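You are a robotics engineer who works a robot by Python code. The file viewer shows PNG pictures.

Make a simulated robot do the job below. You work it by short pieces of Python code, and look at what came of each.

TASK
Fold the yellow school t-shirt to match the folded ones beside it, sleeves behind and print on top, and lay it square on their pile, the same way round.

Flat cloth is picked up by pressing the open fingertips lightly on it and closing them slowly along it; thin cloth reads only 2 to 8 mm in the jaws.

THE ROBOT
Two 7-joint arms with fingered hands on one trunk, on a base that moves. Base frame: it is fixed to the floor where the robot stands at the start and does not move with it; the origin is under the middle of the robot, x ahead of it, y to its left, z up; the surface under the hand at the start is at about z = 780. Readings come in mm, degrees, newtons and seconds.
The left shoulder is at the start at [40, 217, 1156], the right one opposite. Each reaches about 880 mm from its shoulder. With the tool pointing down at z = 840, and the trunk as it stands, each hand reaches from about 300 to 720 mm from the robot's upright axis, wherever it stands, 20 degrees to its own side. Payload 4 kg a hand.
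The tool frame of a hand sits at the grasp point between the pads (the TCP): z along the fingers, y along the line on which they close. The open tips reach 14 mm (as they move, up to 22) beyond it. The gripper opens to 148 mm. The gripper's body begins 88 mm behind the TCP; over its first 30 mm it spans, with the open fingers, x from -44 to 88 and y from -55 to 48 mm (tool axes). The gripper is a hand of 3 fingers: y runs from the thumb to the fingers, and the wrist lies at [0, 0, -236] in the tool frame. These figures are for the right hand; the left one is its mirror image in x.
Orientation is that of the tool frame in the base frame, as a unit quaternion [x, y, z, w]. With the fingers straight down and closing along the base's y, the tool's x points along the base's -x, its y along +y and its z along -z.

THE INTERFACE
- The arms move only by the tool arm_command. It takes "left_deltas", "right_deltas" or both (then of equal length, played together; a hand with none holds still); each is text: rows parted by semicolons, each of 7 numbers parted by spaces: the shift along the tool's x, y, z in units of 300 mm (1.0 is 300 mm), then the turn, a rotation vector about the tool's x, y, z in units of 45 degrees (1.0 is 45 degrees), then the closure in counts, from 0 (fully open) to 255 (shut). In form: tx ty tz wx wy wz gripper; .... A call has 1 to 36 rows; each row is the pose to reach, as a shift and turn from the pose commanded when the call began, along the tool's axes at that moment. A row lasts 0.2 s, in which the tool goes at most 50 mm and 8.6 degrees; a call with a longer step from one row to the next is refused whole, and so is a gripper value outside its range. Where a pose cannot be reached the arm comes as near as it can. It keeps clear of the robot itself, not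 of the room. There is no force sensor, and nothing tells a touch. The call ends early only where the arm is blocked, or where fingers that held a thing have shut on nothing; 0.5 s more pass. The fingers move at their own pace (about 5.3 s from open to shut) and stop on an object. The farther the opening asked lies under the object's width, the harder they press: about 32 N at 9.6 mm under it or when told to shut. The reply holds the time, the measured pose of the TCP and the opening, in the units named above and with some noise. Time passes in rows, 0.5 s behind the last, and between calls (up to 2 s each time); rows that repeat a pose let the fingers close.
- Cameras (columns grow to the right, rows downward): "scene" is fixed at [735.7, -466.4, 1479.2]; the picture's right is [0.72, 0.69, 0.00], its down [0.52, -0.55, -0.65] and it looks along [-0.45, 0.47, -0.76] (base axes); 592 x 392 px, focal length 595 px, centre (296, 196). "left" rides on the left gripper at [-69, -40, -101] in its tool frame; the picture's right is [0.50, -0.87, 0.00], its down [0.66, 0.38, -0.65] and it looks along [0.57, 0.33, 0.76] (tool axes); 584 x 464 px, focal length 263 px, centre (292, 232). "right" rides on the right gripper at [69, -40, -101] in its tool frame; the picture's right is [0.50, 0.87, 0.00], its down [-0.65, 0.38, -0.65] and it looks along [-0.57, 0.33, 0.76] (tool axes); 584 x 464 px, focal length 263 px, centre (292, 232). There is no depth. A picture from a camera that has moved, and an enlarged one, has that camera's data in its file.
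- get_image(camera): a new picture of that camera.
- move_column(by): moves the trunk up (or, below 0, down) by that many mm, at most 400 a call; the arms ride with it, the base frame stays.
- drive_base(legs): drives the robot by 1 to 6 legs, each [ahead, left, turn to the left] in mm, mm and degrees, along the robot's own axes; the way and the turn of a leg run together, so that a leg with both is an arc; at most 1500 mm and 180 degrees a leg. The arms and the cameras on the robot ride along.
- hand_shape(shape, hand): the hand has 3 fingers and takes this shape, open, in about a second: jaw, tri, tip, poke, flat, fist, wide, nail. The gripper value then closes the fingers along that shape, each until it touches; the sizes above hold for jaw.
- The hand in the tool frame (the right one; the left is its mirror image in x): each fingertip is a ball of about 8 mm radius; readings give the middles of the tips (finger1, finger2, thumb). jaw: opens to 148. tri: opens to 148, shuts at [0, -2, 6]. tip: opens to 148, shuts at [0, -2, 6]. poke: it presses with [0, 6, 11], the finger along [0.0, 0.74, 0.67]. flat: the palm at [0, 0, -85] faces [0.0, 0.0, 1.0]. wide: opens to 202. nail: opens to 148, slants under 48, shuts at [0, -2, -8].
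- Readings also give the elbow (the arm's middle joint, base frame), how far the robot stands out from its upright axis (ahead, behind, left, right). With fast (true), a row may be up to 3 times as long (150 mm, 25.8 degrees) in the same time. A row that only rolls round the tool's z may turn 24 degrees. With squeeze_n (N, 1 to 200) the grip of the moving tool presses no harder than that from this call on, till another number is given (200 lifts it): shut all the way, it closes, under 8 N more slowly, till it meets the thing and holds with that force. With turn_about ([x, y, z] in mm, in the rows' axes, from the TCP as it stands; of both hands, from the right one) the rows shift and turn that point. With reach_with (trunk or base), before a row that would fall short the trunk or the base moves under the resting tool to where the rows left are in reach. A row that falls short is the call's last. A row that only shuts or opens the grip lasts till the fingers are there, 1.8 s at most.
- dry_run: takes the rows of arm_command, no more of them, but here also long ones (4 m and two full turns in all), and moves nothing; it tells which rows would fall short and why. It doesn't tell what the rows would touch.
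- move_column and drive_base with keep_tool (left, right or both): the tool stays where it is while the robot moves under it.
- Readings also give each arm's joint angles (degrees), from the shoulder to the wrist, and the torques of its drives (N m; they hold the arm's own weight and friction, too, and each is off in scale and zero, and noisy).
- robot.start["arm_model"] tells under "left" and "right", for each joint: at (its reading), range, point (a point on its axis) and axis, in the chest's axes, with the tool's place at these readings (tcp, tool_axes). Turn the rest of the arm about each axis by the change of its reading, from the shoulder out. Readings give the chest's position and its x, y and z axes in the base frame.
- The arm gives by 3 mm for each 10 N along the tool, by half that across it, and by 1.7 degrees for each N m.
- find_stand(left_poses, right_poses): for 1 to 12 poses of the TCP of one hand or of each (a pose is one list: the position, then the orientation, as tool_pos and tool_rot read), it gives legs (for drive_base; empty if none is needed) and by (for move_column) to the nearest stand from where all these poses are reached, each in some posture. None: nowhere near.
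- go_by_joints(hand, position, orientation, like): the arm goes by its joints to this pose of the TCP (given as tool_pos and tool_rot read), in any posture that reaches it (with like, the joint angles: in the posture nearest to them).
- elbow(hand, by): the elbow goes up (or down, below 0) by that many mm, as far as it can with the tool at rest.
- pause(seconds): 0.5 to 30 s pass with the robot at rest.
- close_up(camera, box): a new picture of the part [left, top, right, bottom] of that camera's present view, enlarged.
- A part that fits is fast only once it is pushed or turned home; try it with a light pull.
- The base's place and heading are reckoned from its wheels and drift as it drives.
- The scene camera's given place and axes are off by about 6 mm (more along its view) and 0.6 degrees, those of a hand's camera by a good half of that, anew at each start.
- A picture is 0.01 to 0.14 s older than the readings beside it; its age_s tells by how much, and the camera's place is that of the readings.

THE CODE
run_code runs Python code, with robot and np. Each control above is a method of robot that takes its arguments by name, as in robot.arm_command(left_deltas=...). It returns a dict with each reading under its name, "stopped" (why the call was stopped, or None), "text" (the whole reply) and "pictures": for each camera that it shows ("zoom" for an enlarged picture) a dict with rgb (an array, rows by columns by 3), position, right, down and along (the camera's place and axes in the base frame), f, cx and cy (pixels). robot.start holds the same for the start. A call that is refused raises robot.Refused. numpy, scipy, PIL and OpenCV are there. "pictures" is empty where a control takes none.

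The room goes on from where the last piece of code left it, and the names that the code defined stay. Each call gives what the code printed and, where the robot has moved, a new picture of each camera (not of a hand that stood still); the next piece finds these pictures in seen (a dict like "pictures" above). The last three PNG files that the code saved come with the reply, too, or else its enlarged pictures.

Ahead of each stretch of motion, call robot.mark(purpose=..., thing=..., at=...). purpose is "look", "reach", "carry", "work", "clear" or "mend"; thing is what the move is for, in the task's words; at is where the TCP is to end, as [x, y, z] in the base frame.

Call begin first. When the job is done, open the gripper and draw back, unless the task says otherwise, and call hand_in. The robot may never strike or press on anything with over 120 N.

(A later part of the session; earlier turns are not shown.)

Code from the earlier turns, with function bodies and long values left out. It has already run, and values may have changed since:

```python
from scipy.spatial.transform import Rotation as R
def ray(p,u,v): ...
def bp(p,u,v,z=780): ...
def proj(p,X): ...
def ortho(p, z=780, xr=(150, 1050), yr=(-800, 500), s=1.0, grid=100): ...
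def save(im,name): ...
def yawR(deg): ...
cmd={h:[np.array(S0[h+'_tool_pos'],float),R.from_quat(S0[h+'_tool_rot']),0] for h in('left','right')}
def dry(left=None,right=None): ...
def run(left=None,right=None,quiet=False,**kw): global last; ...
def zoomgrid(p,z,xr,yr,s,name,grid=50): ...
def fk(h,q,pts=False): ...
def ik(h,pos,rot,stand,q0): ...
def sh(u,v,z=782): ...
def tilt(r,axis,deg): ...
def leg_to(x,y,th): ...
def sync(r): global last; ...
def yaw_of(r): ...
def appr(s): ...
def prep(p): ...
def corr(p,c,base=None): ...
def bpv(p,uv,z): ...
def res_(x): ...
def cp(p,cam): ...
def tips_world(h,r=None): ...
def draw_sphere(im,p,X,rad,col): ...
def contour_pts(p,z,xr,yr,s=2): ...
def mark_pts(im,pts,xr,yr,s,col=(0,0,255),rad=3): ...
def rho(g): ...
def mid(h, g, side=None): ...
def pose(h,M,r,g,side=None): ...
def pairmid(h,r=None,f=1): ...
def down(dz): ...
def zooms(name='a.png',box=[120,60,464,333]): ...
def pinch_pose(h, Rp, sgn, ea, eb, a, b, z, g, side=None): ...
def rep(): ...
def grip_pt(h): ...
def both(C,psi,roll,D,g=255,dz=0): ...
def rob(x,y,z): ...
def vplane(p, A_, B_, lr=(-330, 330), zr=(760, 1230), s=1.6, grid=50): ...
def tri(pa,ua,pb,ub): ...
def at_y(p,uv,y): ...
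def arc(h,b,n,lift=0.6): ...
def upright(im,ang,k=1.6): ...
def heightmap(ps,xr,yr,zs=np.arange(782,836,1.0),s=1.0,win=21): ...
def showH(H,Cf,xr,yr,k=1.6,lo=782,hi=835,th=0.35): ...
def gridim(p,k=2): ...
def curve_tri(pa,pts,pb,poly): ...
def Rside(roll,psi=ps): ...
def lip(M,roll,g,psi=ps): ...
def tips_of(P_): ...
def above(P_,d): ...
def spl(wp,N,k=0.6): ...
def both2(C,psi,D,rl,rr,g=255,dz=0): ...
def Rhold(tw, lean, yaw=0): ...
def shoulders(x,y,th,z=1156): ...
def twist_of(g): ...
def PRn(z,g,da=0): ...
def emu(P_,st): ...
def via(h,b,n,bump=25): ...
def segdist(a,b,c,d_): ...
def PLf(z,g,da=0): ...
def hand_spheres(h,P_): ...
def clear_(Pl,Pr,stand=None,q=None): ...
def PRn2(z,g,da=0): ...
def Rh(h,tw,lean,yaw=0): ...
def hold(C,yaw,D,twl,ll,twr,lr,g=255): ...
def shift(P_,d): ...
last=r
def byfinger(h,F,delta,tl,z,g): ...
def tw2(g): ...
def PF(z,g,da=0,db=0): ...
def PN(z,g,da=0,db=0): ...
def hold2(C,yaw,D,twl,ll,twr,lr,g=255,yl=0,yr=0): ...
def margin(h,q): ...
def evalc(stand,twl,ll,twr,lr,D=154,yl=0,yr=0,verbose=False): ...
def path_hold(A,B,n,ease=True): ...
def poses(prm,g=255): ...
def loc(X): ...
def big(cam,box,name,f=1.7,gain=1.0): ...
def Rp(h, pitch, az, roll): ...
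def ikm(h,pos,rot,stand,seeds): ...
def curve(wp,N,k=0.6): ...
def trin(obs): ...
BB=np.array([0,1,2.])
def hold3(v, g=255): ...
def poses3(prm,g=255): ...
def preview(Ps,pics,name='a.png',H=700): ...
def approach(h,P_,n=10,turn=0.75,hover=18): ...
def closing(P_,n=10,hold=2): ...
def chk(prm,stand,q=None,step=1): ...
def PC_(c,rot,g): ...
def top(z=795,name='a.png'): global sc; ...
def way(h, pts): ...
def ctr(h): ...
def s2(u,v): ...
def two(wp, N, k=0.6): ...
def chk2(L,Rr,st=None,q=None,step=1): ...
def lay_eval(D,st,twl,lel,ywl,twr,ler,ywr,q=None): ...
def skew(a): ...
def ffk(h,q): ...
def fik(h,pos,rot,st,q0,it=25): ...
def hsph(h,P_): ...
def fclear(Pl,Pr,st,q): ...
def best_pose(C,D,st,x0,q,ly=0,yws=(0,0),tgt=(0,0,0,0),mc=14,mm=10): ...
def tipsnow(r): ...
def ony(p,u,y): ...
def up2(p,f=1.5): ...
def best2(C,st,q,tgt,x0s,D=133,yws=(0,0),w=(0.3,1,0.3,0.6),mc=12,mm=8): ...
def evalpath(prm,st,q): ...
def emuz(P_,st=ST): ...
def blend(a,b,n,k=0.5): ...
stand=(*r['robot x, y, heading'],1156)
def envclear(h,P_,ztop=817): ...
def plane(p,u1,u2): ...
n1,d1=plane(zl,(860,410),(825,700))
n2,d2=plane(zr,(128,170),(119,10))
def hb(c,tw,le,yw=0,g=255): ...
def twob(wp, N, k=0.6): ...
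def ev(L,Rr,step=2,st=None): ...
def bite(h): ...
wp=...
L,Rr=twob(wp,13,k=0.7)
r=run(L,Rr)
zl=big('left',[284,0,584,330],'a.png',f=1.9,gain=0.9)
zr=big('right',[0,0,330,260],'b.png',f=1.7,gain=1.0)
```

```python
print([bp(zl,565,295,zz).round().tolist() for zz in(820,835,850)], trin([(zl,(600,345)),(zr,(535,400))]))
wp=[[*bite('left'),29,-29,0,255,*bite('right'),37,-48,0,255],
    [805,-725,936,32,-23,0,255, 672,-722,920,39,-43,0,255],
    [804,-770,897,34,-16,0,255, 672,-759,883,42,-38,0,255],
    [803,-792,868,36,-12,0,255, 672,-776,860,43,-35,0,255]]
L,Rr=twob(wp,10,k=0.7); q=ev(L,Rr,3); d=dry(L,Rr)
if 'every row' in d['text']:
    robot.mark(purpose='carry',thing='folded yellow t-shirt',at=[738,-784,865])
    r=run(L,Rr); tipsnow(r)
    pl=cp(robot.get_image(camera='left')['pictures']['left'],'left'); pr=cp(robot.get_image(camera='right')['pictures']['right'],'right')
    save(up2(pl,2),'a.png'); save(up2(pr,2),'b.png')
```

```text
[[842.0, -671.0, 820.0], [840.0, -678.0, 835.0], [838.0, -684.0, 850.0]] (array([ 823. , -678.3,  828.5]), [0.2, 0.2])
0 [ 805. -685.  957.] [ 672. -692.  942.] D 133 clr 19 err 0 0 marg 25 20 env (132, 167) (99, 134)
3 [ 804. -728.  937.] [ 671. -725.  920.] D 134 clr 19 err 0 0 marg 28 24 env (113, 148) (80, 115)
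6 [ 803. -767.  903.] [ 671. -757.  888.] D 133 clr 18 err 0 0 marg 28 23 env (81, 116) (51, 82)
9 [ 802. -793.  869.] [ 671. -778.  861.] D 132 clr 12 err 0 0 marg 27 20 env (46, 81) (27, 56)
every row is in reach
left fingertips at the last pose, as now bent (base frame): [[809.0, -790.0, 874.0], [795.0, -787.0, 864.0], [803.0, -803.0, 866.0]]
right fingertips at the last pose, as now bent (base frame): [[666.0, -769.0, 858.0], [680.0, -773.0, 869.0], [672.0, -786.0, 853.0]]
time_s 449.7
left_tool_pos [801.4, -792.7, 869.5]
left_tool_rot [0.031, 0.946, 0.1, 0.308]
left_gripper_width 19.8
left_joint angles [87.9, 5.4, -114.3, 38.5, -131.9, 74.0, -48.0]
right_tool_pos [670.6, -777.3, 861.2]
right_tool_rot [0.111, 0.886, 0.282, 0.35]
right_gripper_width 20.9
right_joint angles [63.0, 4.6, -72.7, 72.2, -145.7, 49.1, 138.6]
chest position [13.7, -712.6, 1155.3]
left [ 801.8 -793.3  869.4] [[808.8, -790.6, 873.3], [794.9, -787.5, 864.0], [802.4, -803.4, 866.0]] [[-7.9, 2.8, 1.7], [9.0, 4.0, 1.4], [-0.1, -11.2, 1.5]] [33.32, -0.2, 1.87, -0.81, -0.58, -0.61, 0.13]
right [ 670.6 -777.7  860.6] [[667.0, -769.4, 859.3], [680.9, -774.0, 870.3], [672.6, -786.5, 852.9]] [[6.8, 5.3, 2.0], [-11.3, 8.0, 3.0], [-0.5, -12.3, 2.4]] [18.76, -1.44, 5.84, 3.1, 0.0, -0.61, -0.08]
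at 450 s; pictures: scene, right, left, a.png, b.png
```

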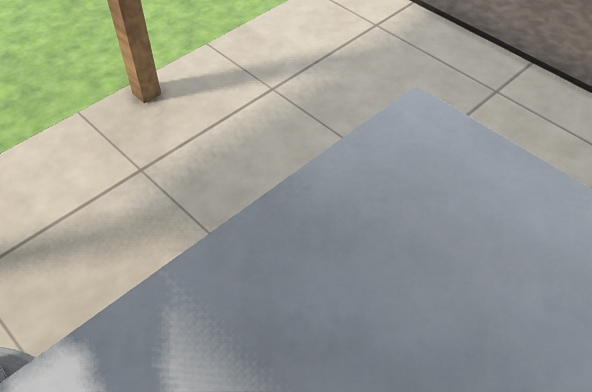

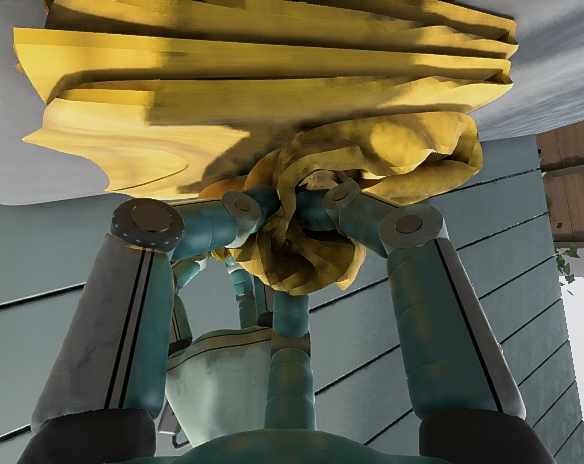

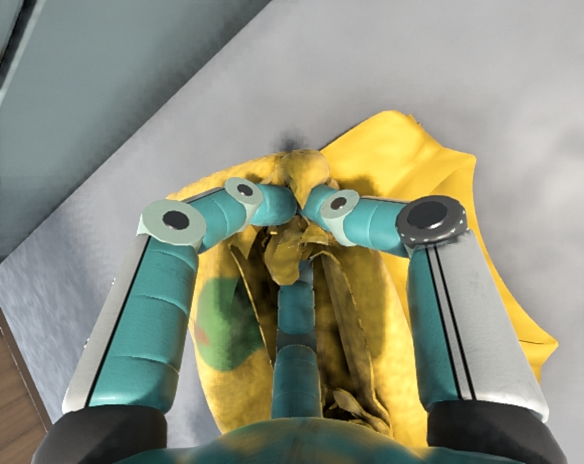

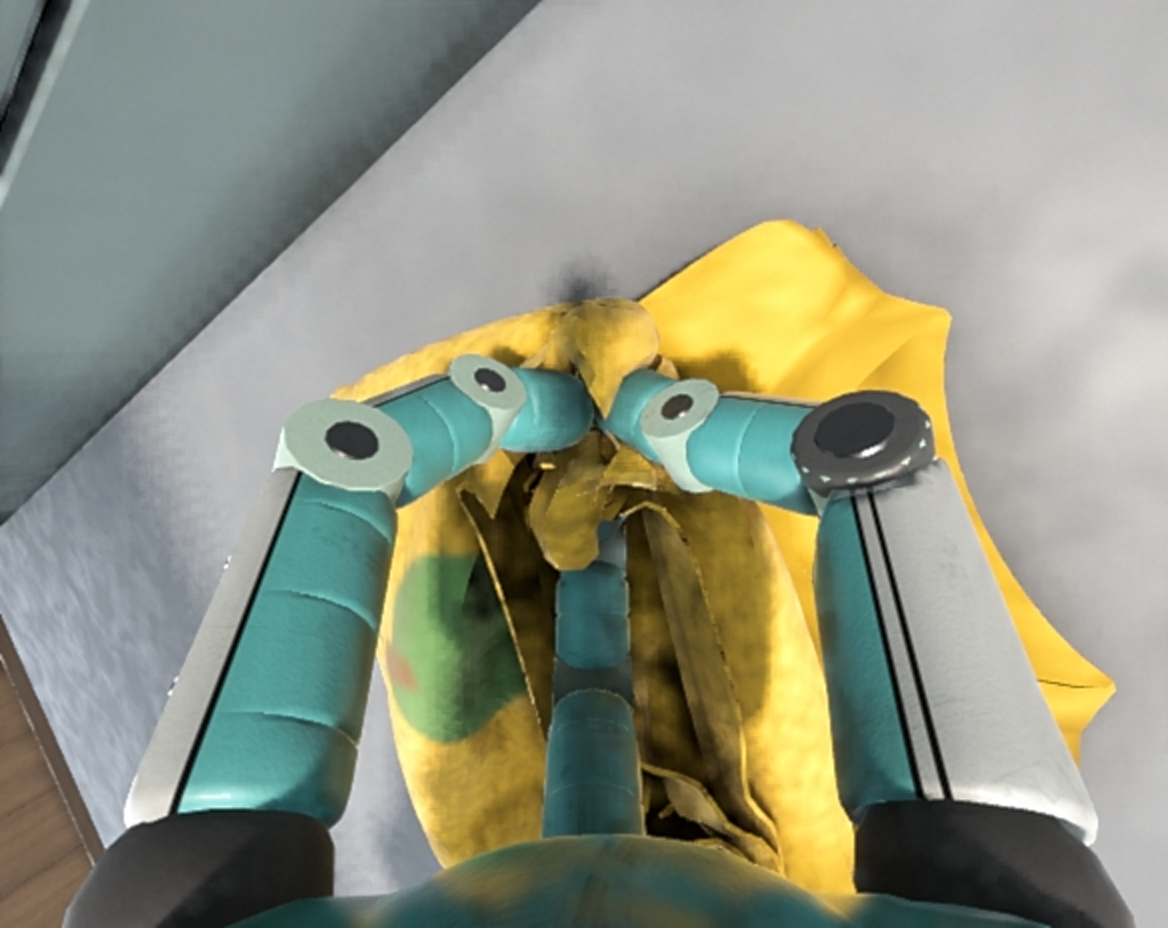

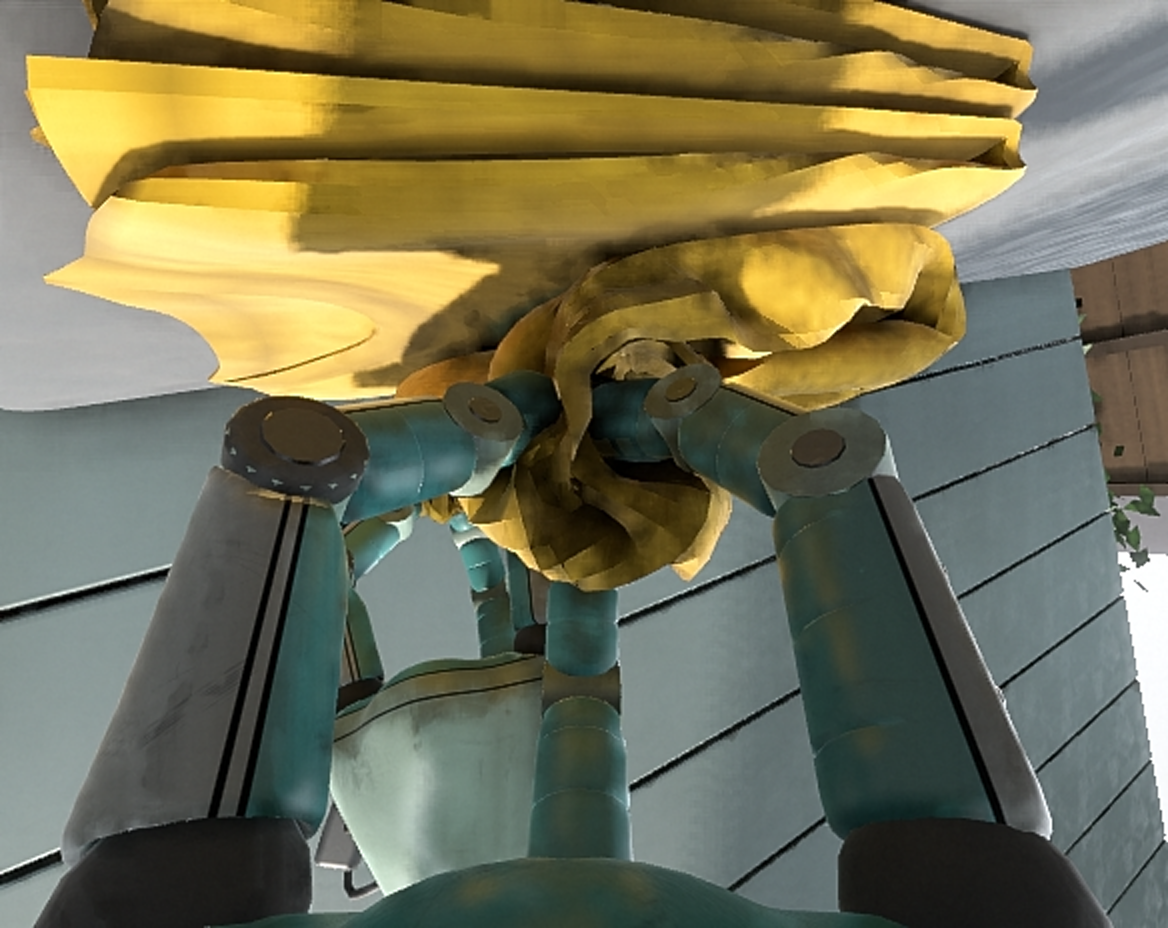

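```python
print(pl['position'].round(),pr['position'].round())
def onx(p,u,x):
    d=ray(p,*u); o=np.array(p['position']); return (o+d*(x-o[0])/d[0]).round()
for nm,u in(('pile top fold',(512,83)),('pile top fold2',(510,62)),('pile near shoulder',(52,100)),('U apex',(482,165)),('U bottom',(465,113)),('side bottom',(400,114)),('side bottom',(330,122)),('curl',(280,150))):
    print(nm,[onx(pr,u,x).tolist() for x in(640,650,660,675)])
zl=big('left',[150,90,450,440],'a.png',f=1.9,gain=1.0)
zr=big('right',[180,60,540,260],'b.png',f=2.0,gain=1.1)
save(ortho(pl,835,(600,890),(-890,-570),3,25),'c.png')
```

```text
[ 795. -856.  980.] [ 554. -823.  861.]
pile top fold [[640.0, -645.0, 817.0], [650.0, -624.0, 812.0], [660.0, -603.0, 807.0], [675.0, -572.0, 800.0]]
pile top fold2 [[640.0, -643.0, 806.0], [650.0, -622.0, 800.0], [660.0, -601.0, 793.0], [675.0, -570.0, 784.0]]
pile near shoulder [[640.0, -847.0, 818.0], [650.0, -850.0, 813.0], [660.0, -853.0, 808.0], [675.0, -857.0, 800.0]]
U apex [[640.0, -682.0, 858.0], [650.0, -665.0, 857.0], [660.0, -649.0, 857.0], [675.0, -624.0, 856.0]]
U bottom [[640.0, -687.0, 831.0], [650.0, -671.0, 828.0], [660.0, -656.0, 824.0], [675.0, -632.0, 819.0]]
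side bottom [[640.0, -729.0, 829.0], [650.0, -718.0, 825.0], [660.0, -707.0, 821.0], [675.0, -690.0, 816.0]]
side bottom [[640.0, -764.0, 830.0], [650.0, -757.0, 826.0], [660.0, -751.0, 822.0], [675.0, -740.0, 817.0]]
curl [[640.0, -787.0, 838.0], [650.0, -783.0, 835.0], [660.0, -778.0, 833.0], [675.0, -772.0, 828.0]]
at 452 s; pictures: a.png, b.png, c.png
```

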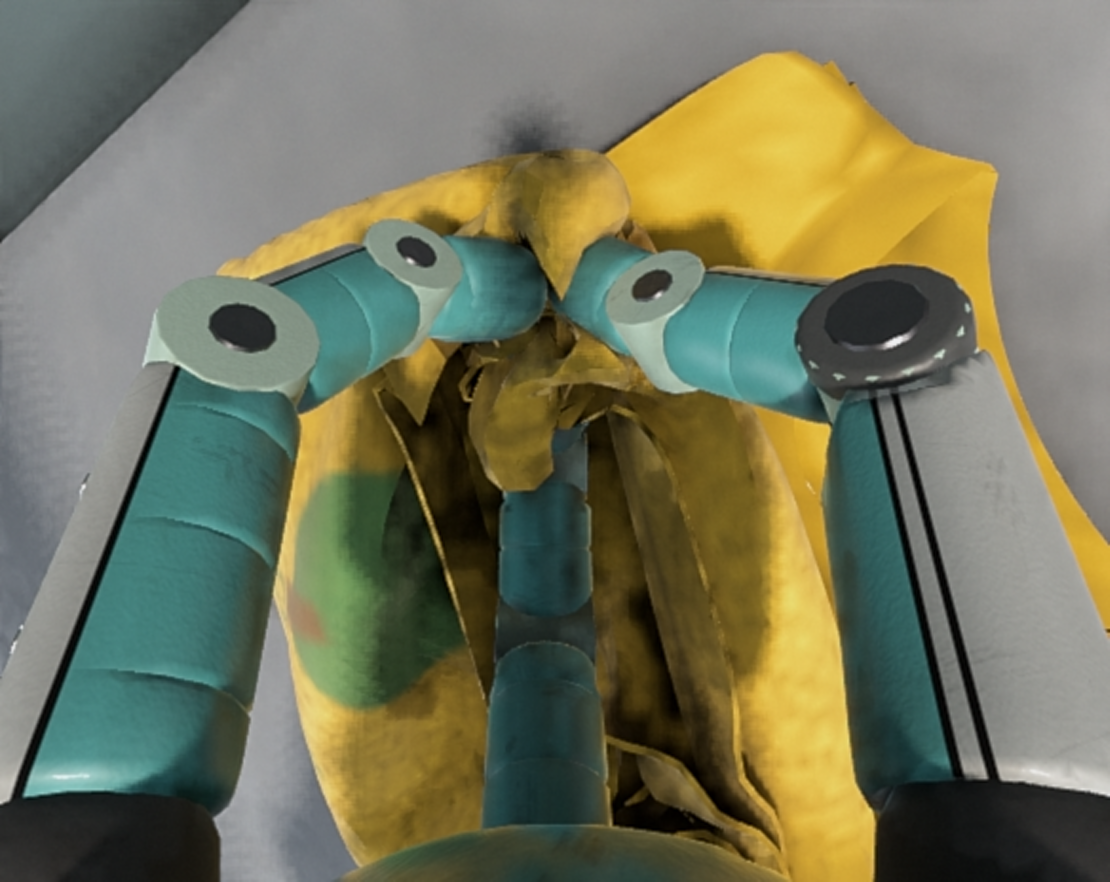

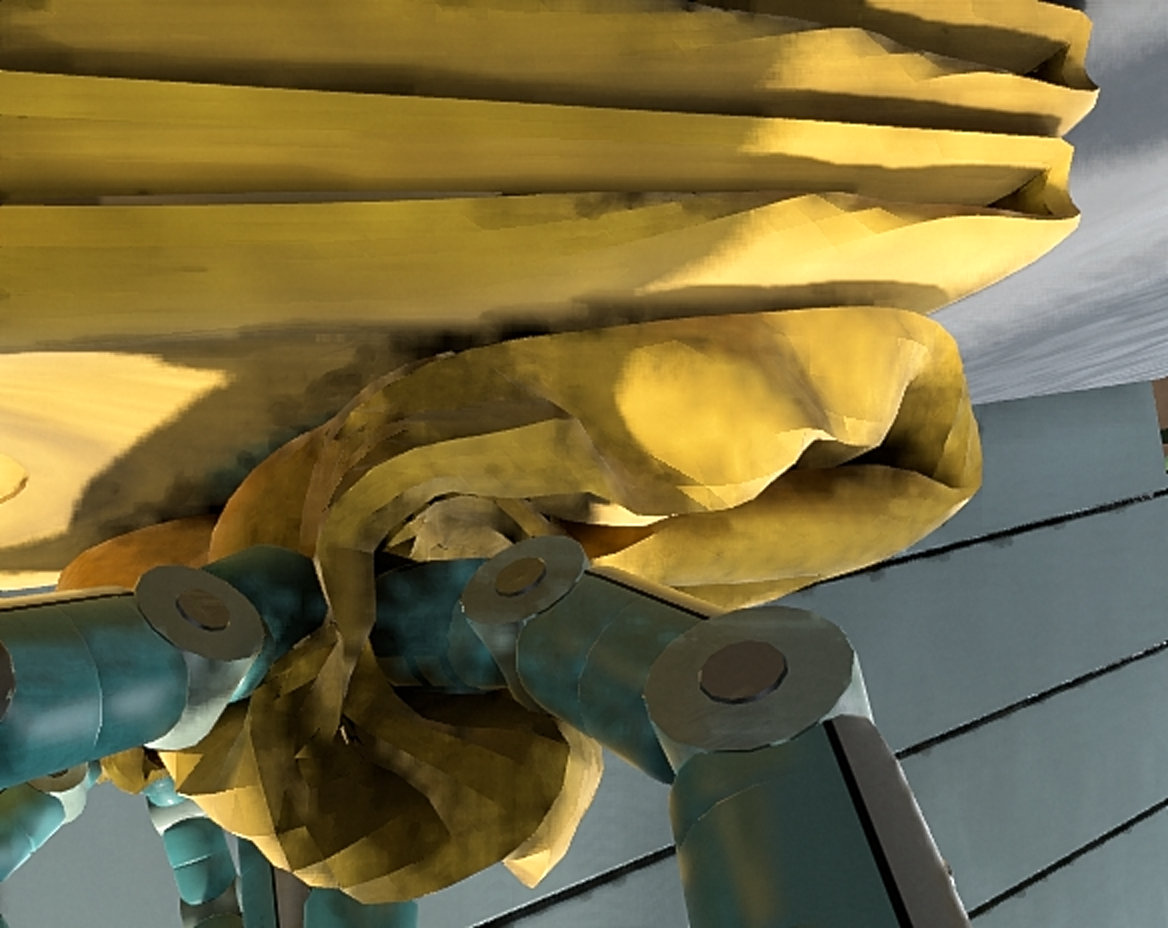

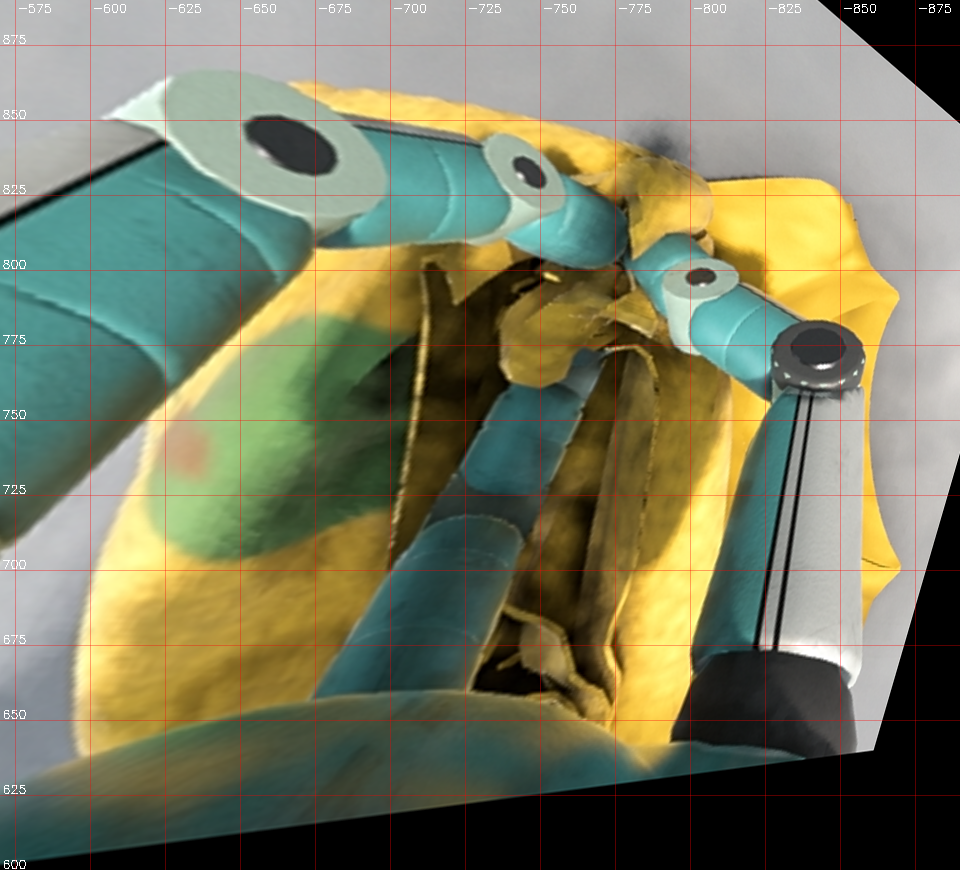

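```python
sx,sy=-14,11
def sh(row,k=1): 
    row=list(row); row[0]+=sx*k; row[1]+=sy*k; row[7]+=sx*k; row[8]+=sy*k; return row
A=[[*bite('left'),36,-12,0,255,*bite('right'),43,-35,0,255],
   [803,-765,903,34,-17,0,255, 671,-755,888,42,-38,0,255],
   [802,-720,942,32,-24,0,255, 669,-718,926,39,-43,0,255],
   sh([806,-665,970,29,-29,0,255, 674,-678,956,37,-48,0,255],.4),
   sh([804,-612,988,26,-34,0,255, 678,-645,978,37,-52,0,255],.8),
   sh([803,-577,998,25,-35,0,255, 680,-626,993,37,-54,0,255],1)]
L,Rr=twob(A,13,k=0.6); q=ev(L,Rr,3); d=dry(L,Rr)
if 'every row' in d['text']:
    robot.mark(purpose='mend',thing='folded yellow t-shirt',at=[728,-590,996])
    r=run(L,Rr)
    pl=cp(robot.get_image(camera='left')['pictures']['left'],'left'); pr=cp(robot.get_image(camera='right')['pictures']['right'],'right')
    zl=big('left',[384,0,584,330],'a.png',f=1.9,gain=0.9)
    zr=big('right',[0,0,330,260],'b.png',f=1.7,gain=1.0)
    save(ortho(pl,825,(600,890),(-760,-500),3,25),'c.png')
```

```text
0 [ 802. -785.  881.] [ 670. -772.  869.] D 132 clr 14 err 0 0 marg 27 19 env (58, 93) (35, 65)
3 [ 802. -747.  923.] [ 669. -741.  906.] D 134 clr 19 err 0 0 marg 29 23 env (101, 136) (68, 101)
6 [ 800. -688.  961.] [ 667. -694.  945.] D 134 clr 19 err 0 0 marg 24 21 env (136, 171) (102, 137)
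9 [ 794. -620.  985.] [ 666. -647.  973.] D 131 clr 18 err 0 0 marg 20 16 env (158, 193) (125, 160)
12 [ 788. -568.  999.] [ 665. -617.  993.] D 132 clr 15 err 0 0 marg 17 12 env (172, 206) (143, 178)
every row is in reach
left fingertips at the last pose, as now bent (base frame): [[796.0, -566.0, 1002.0], [780.0, -561.0, 998.0], [788.0, -575.0, 992.0]]
right fingertips at the last pose, as now bent (base frame): [[660.0, -609.0, 995.0], [675.0, -615.0, 1002.0], [666.0, -622.0, 983.0]]
time_s 455.7
left_tool_pos [787.3, -566.8, 999.1]
left_tool_rot [0.065, 0.932, 0.291, 0.206]
left_gripper_width 19.4
left_joint angles [109.0, 24.3, -130.6, 61.2, -129.7, 96.8, -71.2]
right_tool_pos [664.8, -616.0, 993.3]
right_tool_rot [0.143, 0.845, 0.43, 0.282]
right_gripper_width 20.5
right_joint angles [70.0, -10.6, -66.2, 66.9, -135.7, 50.9, 145.4]
chest position [14.3, -711.3, 1155.8]
at 456 s; pictures: scene, right, left, a.png, b.png, c.png
```

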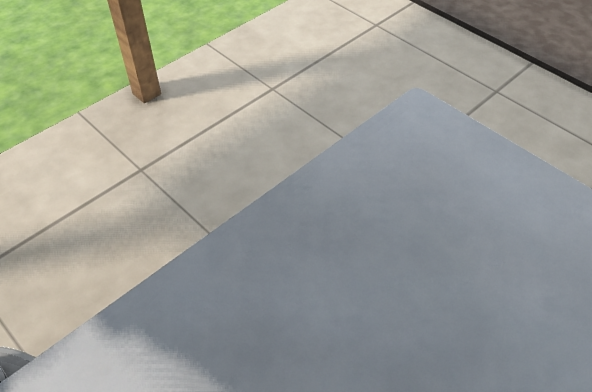

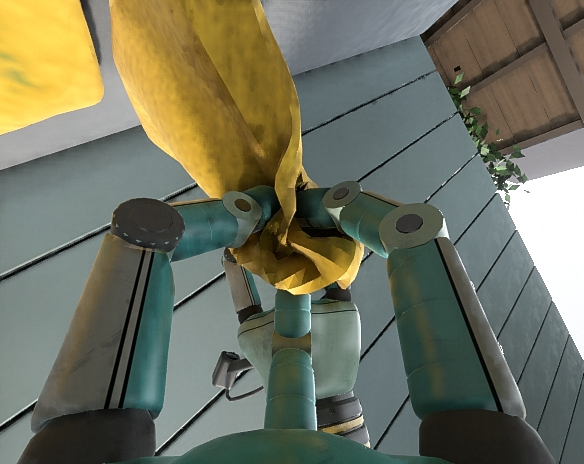

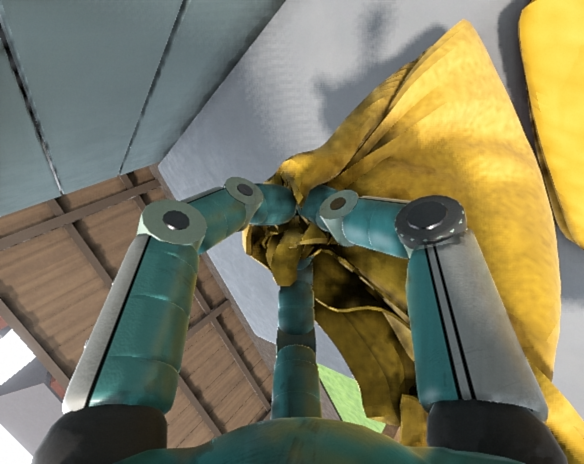

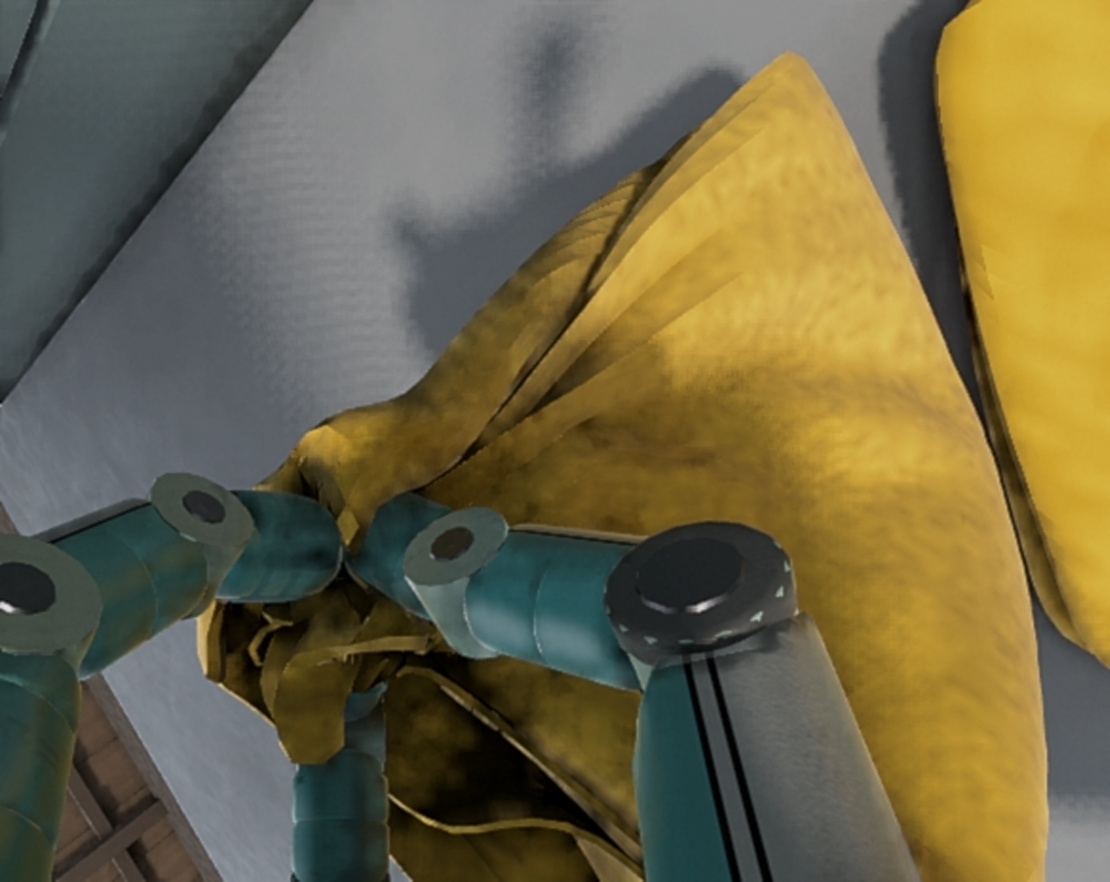

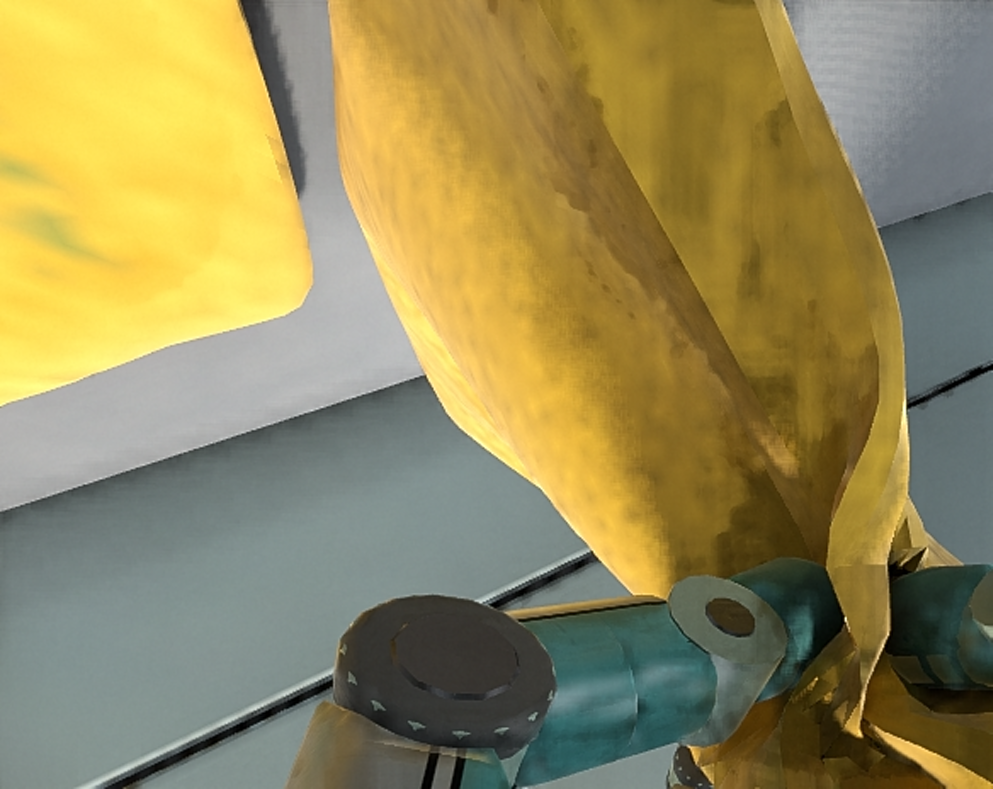

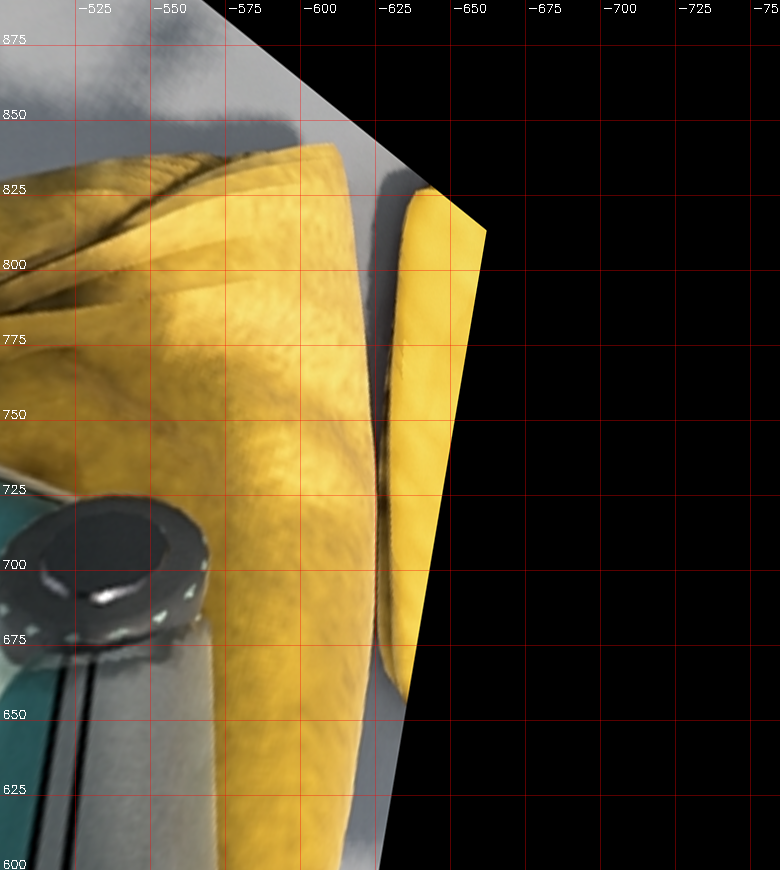

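```python
print('tip',trin([(zl,(793,55)),(zr,(457,422))]),'pile corner',trin([(zl,(948,22)),(zr,(303,305))]))
print(pl['position'].round(),pr['position'].round())
for (a1,a2,b1,b2,xs) in[((812,70),(915,270),(445,405),(345,190),(835,800,770)),((975,410),(1035,620),(338,140),(330,10),(740,700))]:
    n1,d1=plane(zl,a1,a2); n2,d2=plane(zr,b1,b2)
    for x in xs:
        yz=np.linalg.solve([n1[1:],n2[1:]],[d1-n1[0]*x,d2-n2[0]*x]); print(x,yz.round())
save(up2(pl,2),'a.png')
save(ortho(pl,840,(540,890),(-700,-480),2.6,25),'c.png')
```

```text
tip (array([ 834.8, -620. ,  864.8]), [0.4, 0.4]) pile corner (array([ 827.5, -639.6,  819.2]), [0.8, 0.8])
[ 804. -667. 1076.] [ 551. -670.  986.]
835 [-616.  836.]
800 [-618.  821.]
770 [-620.  809.]
740 [-629.  849.]
700 [-631.  865.]
at 456 s; pictures: a.png, c.png
```

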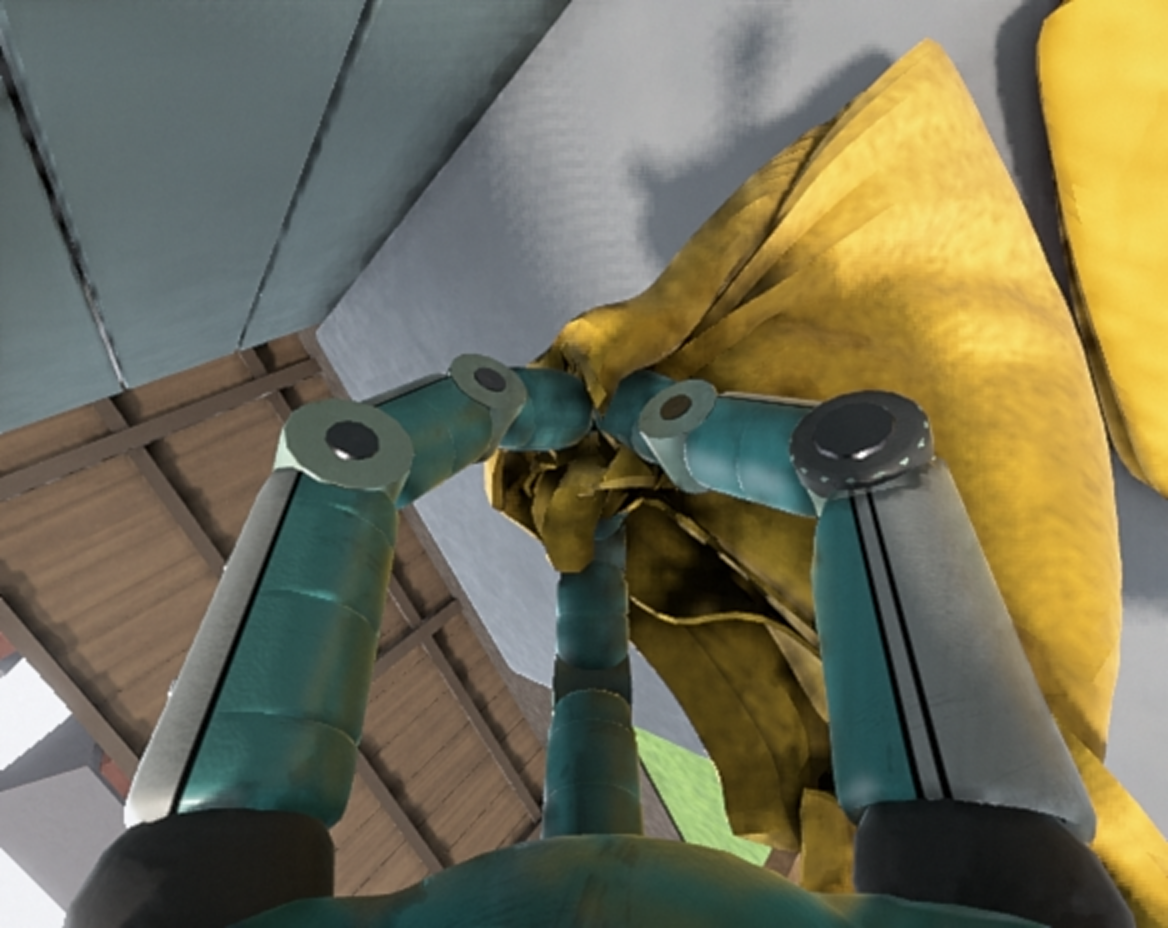

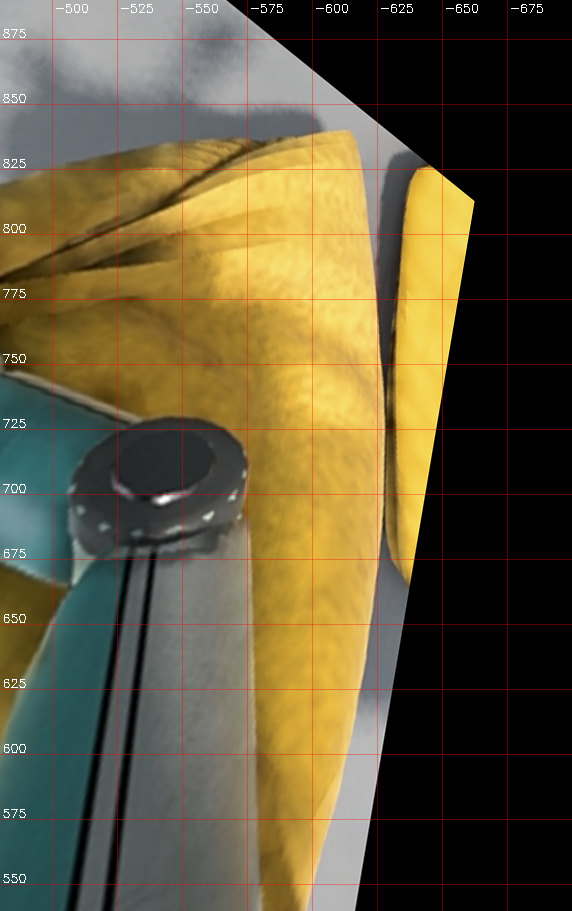

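```python
A=[[*bite('left'),25,-35,0,255,*bite('right'),37,-54,0,255],
   [784,-575,972,25,-35,0,255, 661,-622,968,37,-54,0,255],
   [785,-592,956,26,-35,0,255, 660,-633,953,37,-53,0,255],
   [791,-655,950,28,-32,0,255, 660,-672,946,37,-49,0,255],
   [795,-712,928,31,-26,0,255, 662,-714,922,39,-44,0,255],
   [796,-748,893,33,-21,0,255, 663,-745,887,42,-40,0,255],
   [796,-763,867,35,-17,0,255, 664,-759,862,43,-37,0,255]]
L,Rr=twob(A,20,k=0.7); q=ev(L,Rr,3); d=dry(L,Rr)
if 'every row' in d['text']:
    robot.mark(purpose='carry',thing='folded yellow t-shirt',at=[730,-762,865])
    r=run(L,Rr); tipsnow(r)
    pl=cp(robot.get_image(camera='left')['pictures']['left'],'left'); pr=cp(robot.get_image(camera='right')['pictures']['right'],'right')
    zl=big('left',[130,60,500,440],'a.png',f=1.9,gain=1.0)
    zr=big('right',[180,40,540,260],'b.png',f=2.0,gain=1.1)
    save(ortho(pl,845,(600,890),(-890,-570),3,25),'c.png')
```

```text
0 [ 786. -569.  990.] [ 663. -618.  985.] D 132 clr 15 err 0 0 marg 17 13 env (163, 197) (134, 169)
3 [ 784. -585.  962.] [ 659. -630.  958.] D 132 clr 13 err 0 0 marg 17 15 env (134, 169) (108, 143)
6 [ 787. -627.  953.] [ 659. -655.  949.] D 131 clr 14 err 0 0 marg 19 18 env (126, 161) (102, 137)
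9 [ 792. -675.  947.] [ 659. -687.  941.] D 133 clr 15 err 0 0 marg 21 21 env (120, 155) (97, 132)
12 [ 794. -715.  928.] [ 661. -717.  921.] D 133 clr 15 err 0 0 marg 25 24 env (104, 139) (80, 115)
15 [ 795. -743.  902.] [ 661. -741.  895.] D 133 clr 16 err 0 0 marg 27 21 env (79, 114) (56, 88)
18 [ 795. -761.  876.] [ 662. -757.  870.] D 132 clr 13 err 0 0 marg 29 18 env (55, 90) (34, 63)
19 [ 795. -764.  868.] [ 663. -761.  863.] D 132 clr 11 err 0 0 marg 29 17 env (46, 81) (27, 56)
every row is in reach
left fingertips at the last pose, as now bent (base frame): [[802.0, -762.0, 872.0], [788.0, -758.0, 863.0], [796.0, -774.0, 864.0]]
right fingertips at the last pose, as now bent (base frame): [[658.0, -752.0, 860.0], [673.0, -756.0, 871.0], [664.0, -769.0, 854.0]]
time_s 460.9
left_tool_pos [794.6, -763.4, 868.9]
left_tool_rot [0.045, 0.943, 0.143, 0.297]
left_gripper_width 19.4
left_joint angles [89.5, 8.2, -117.4, 44.3, -133.6, 78.2, -48.7]
right_tool_pos [663.1, -760.5, 862.7]
right_tool_rot [0.116, 0.881, 0.297, 0.349]
right_gripper_width 20.5
right_joint angles [62.2, 4.1, -73.0, 74.1, -147.7, 48.9, 142.1]
chest position [13.8, -712.5, 1155.6]
left [ 794.9 -764.4  868.3] [[803.3, -761.7, 873.2], [787.6, -757.6, 864.5], [795.5, -773.7, 864.5]] [[-9.2, 2.9, 2.1], [9.1, 4.2, 0.8], [-0.1, -11.2, 1.5]] [31.14, 0.31, 2.47, -1.36, -0.55, -0.55, 0.16]
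right [ 662.6 -760.7  862.6] [[659.4, -753.3, 860.5], [673.4, -756.6, 870.9], [665.1, -769.4, 854.1]] [[6.9, 4.4, 1.9], [-10.4, 8.0, 4.0], [-0.5, -12.3, 2.4]] [18.63, -1.46, 5.93, 3.35, -0.07, -0.56, -0.12]
at 461 s; pictures: scene, right, left, a.png, b.png, c.png
```

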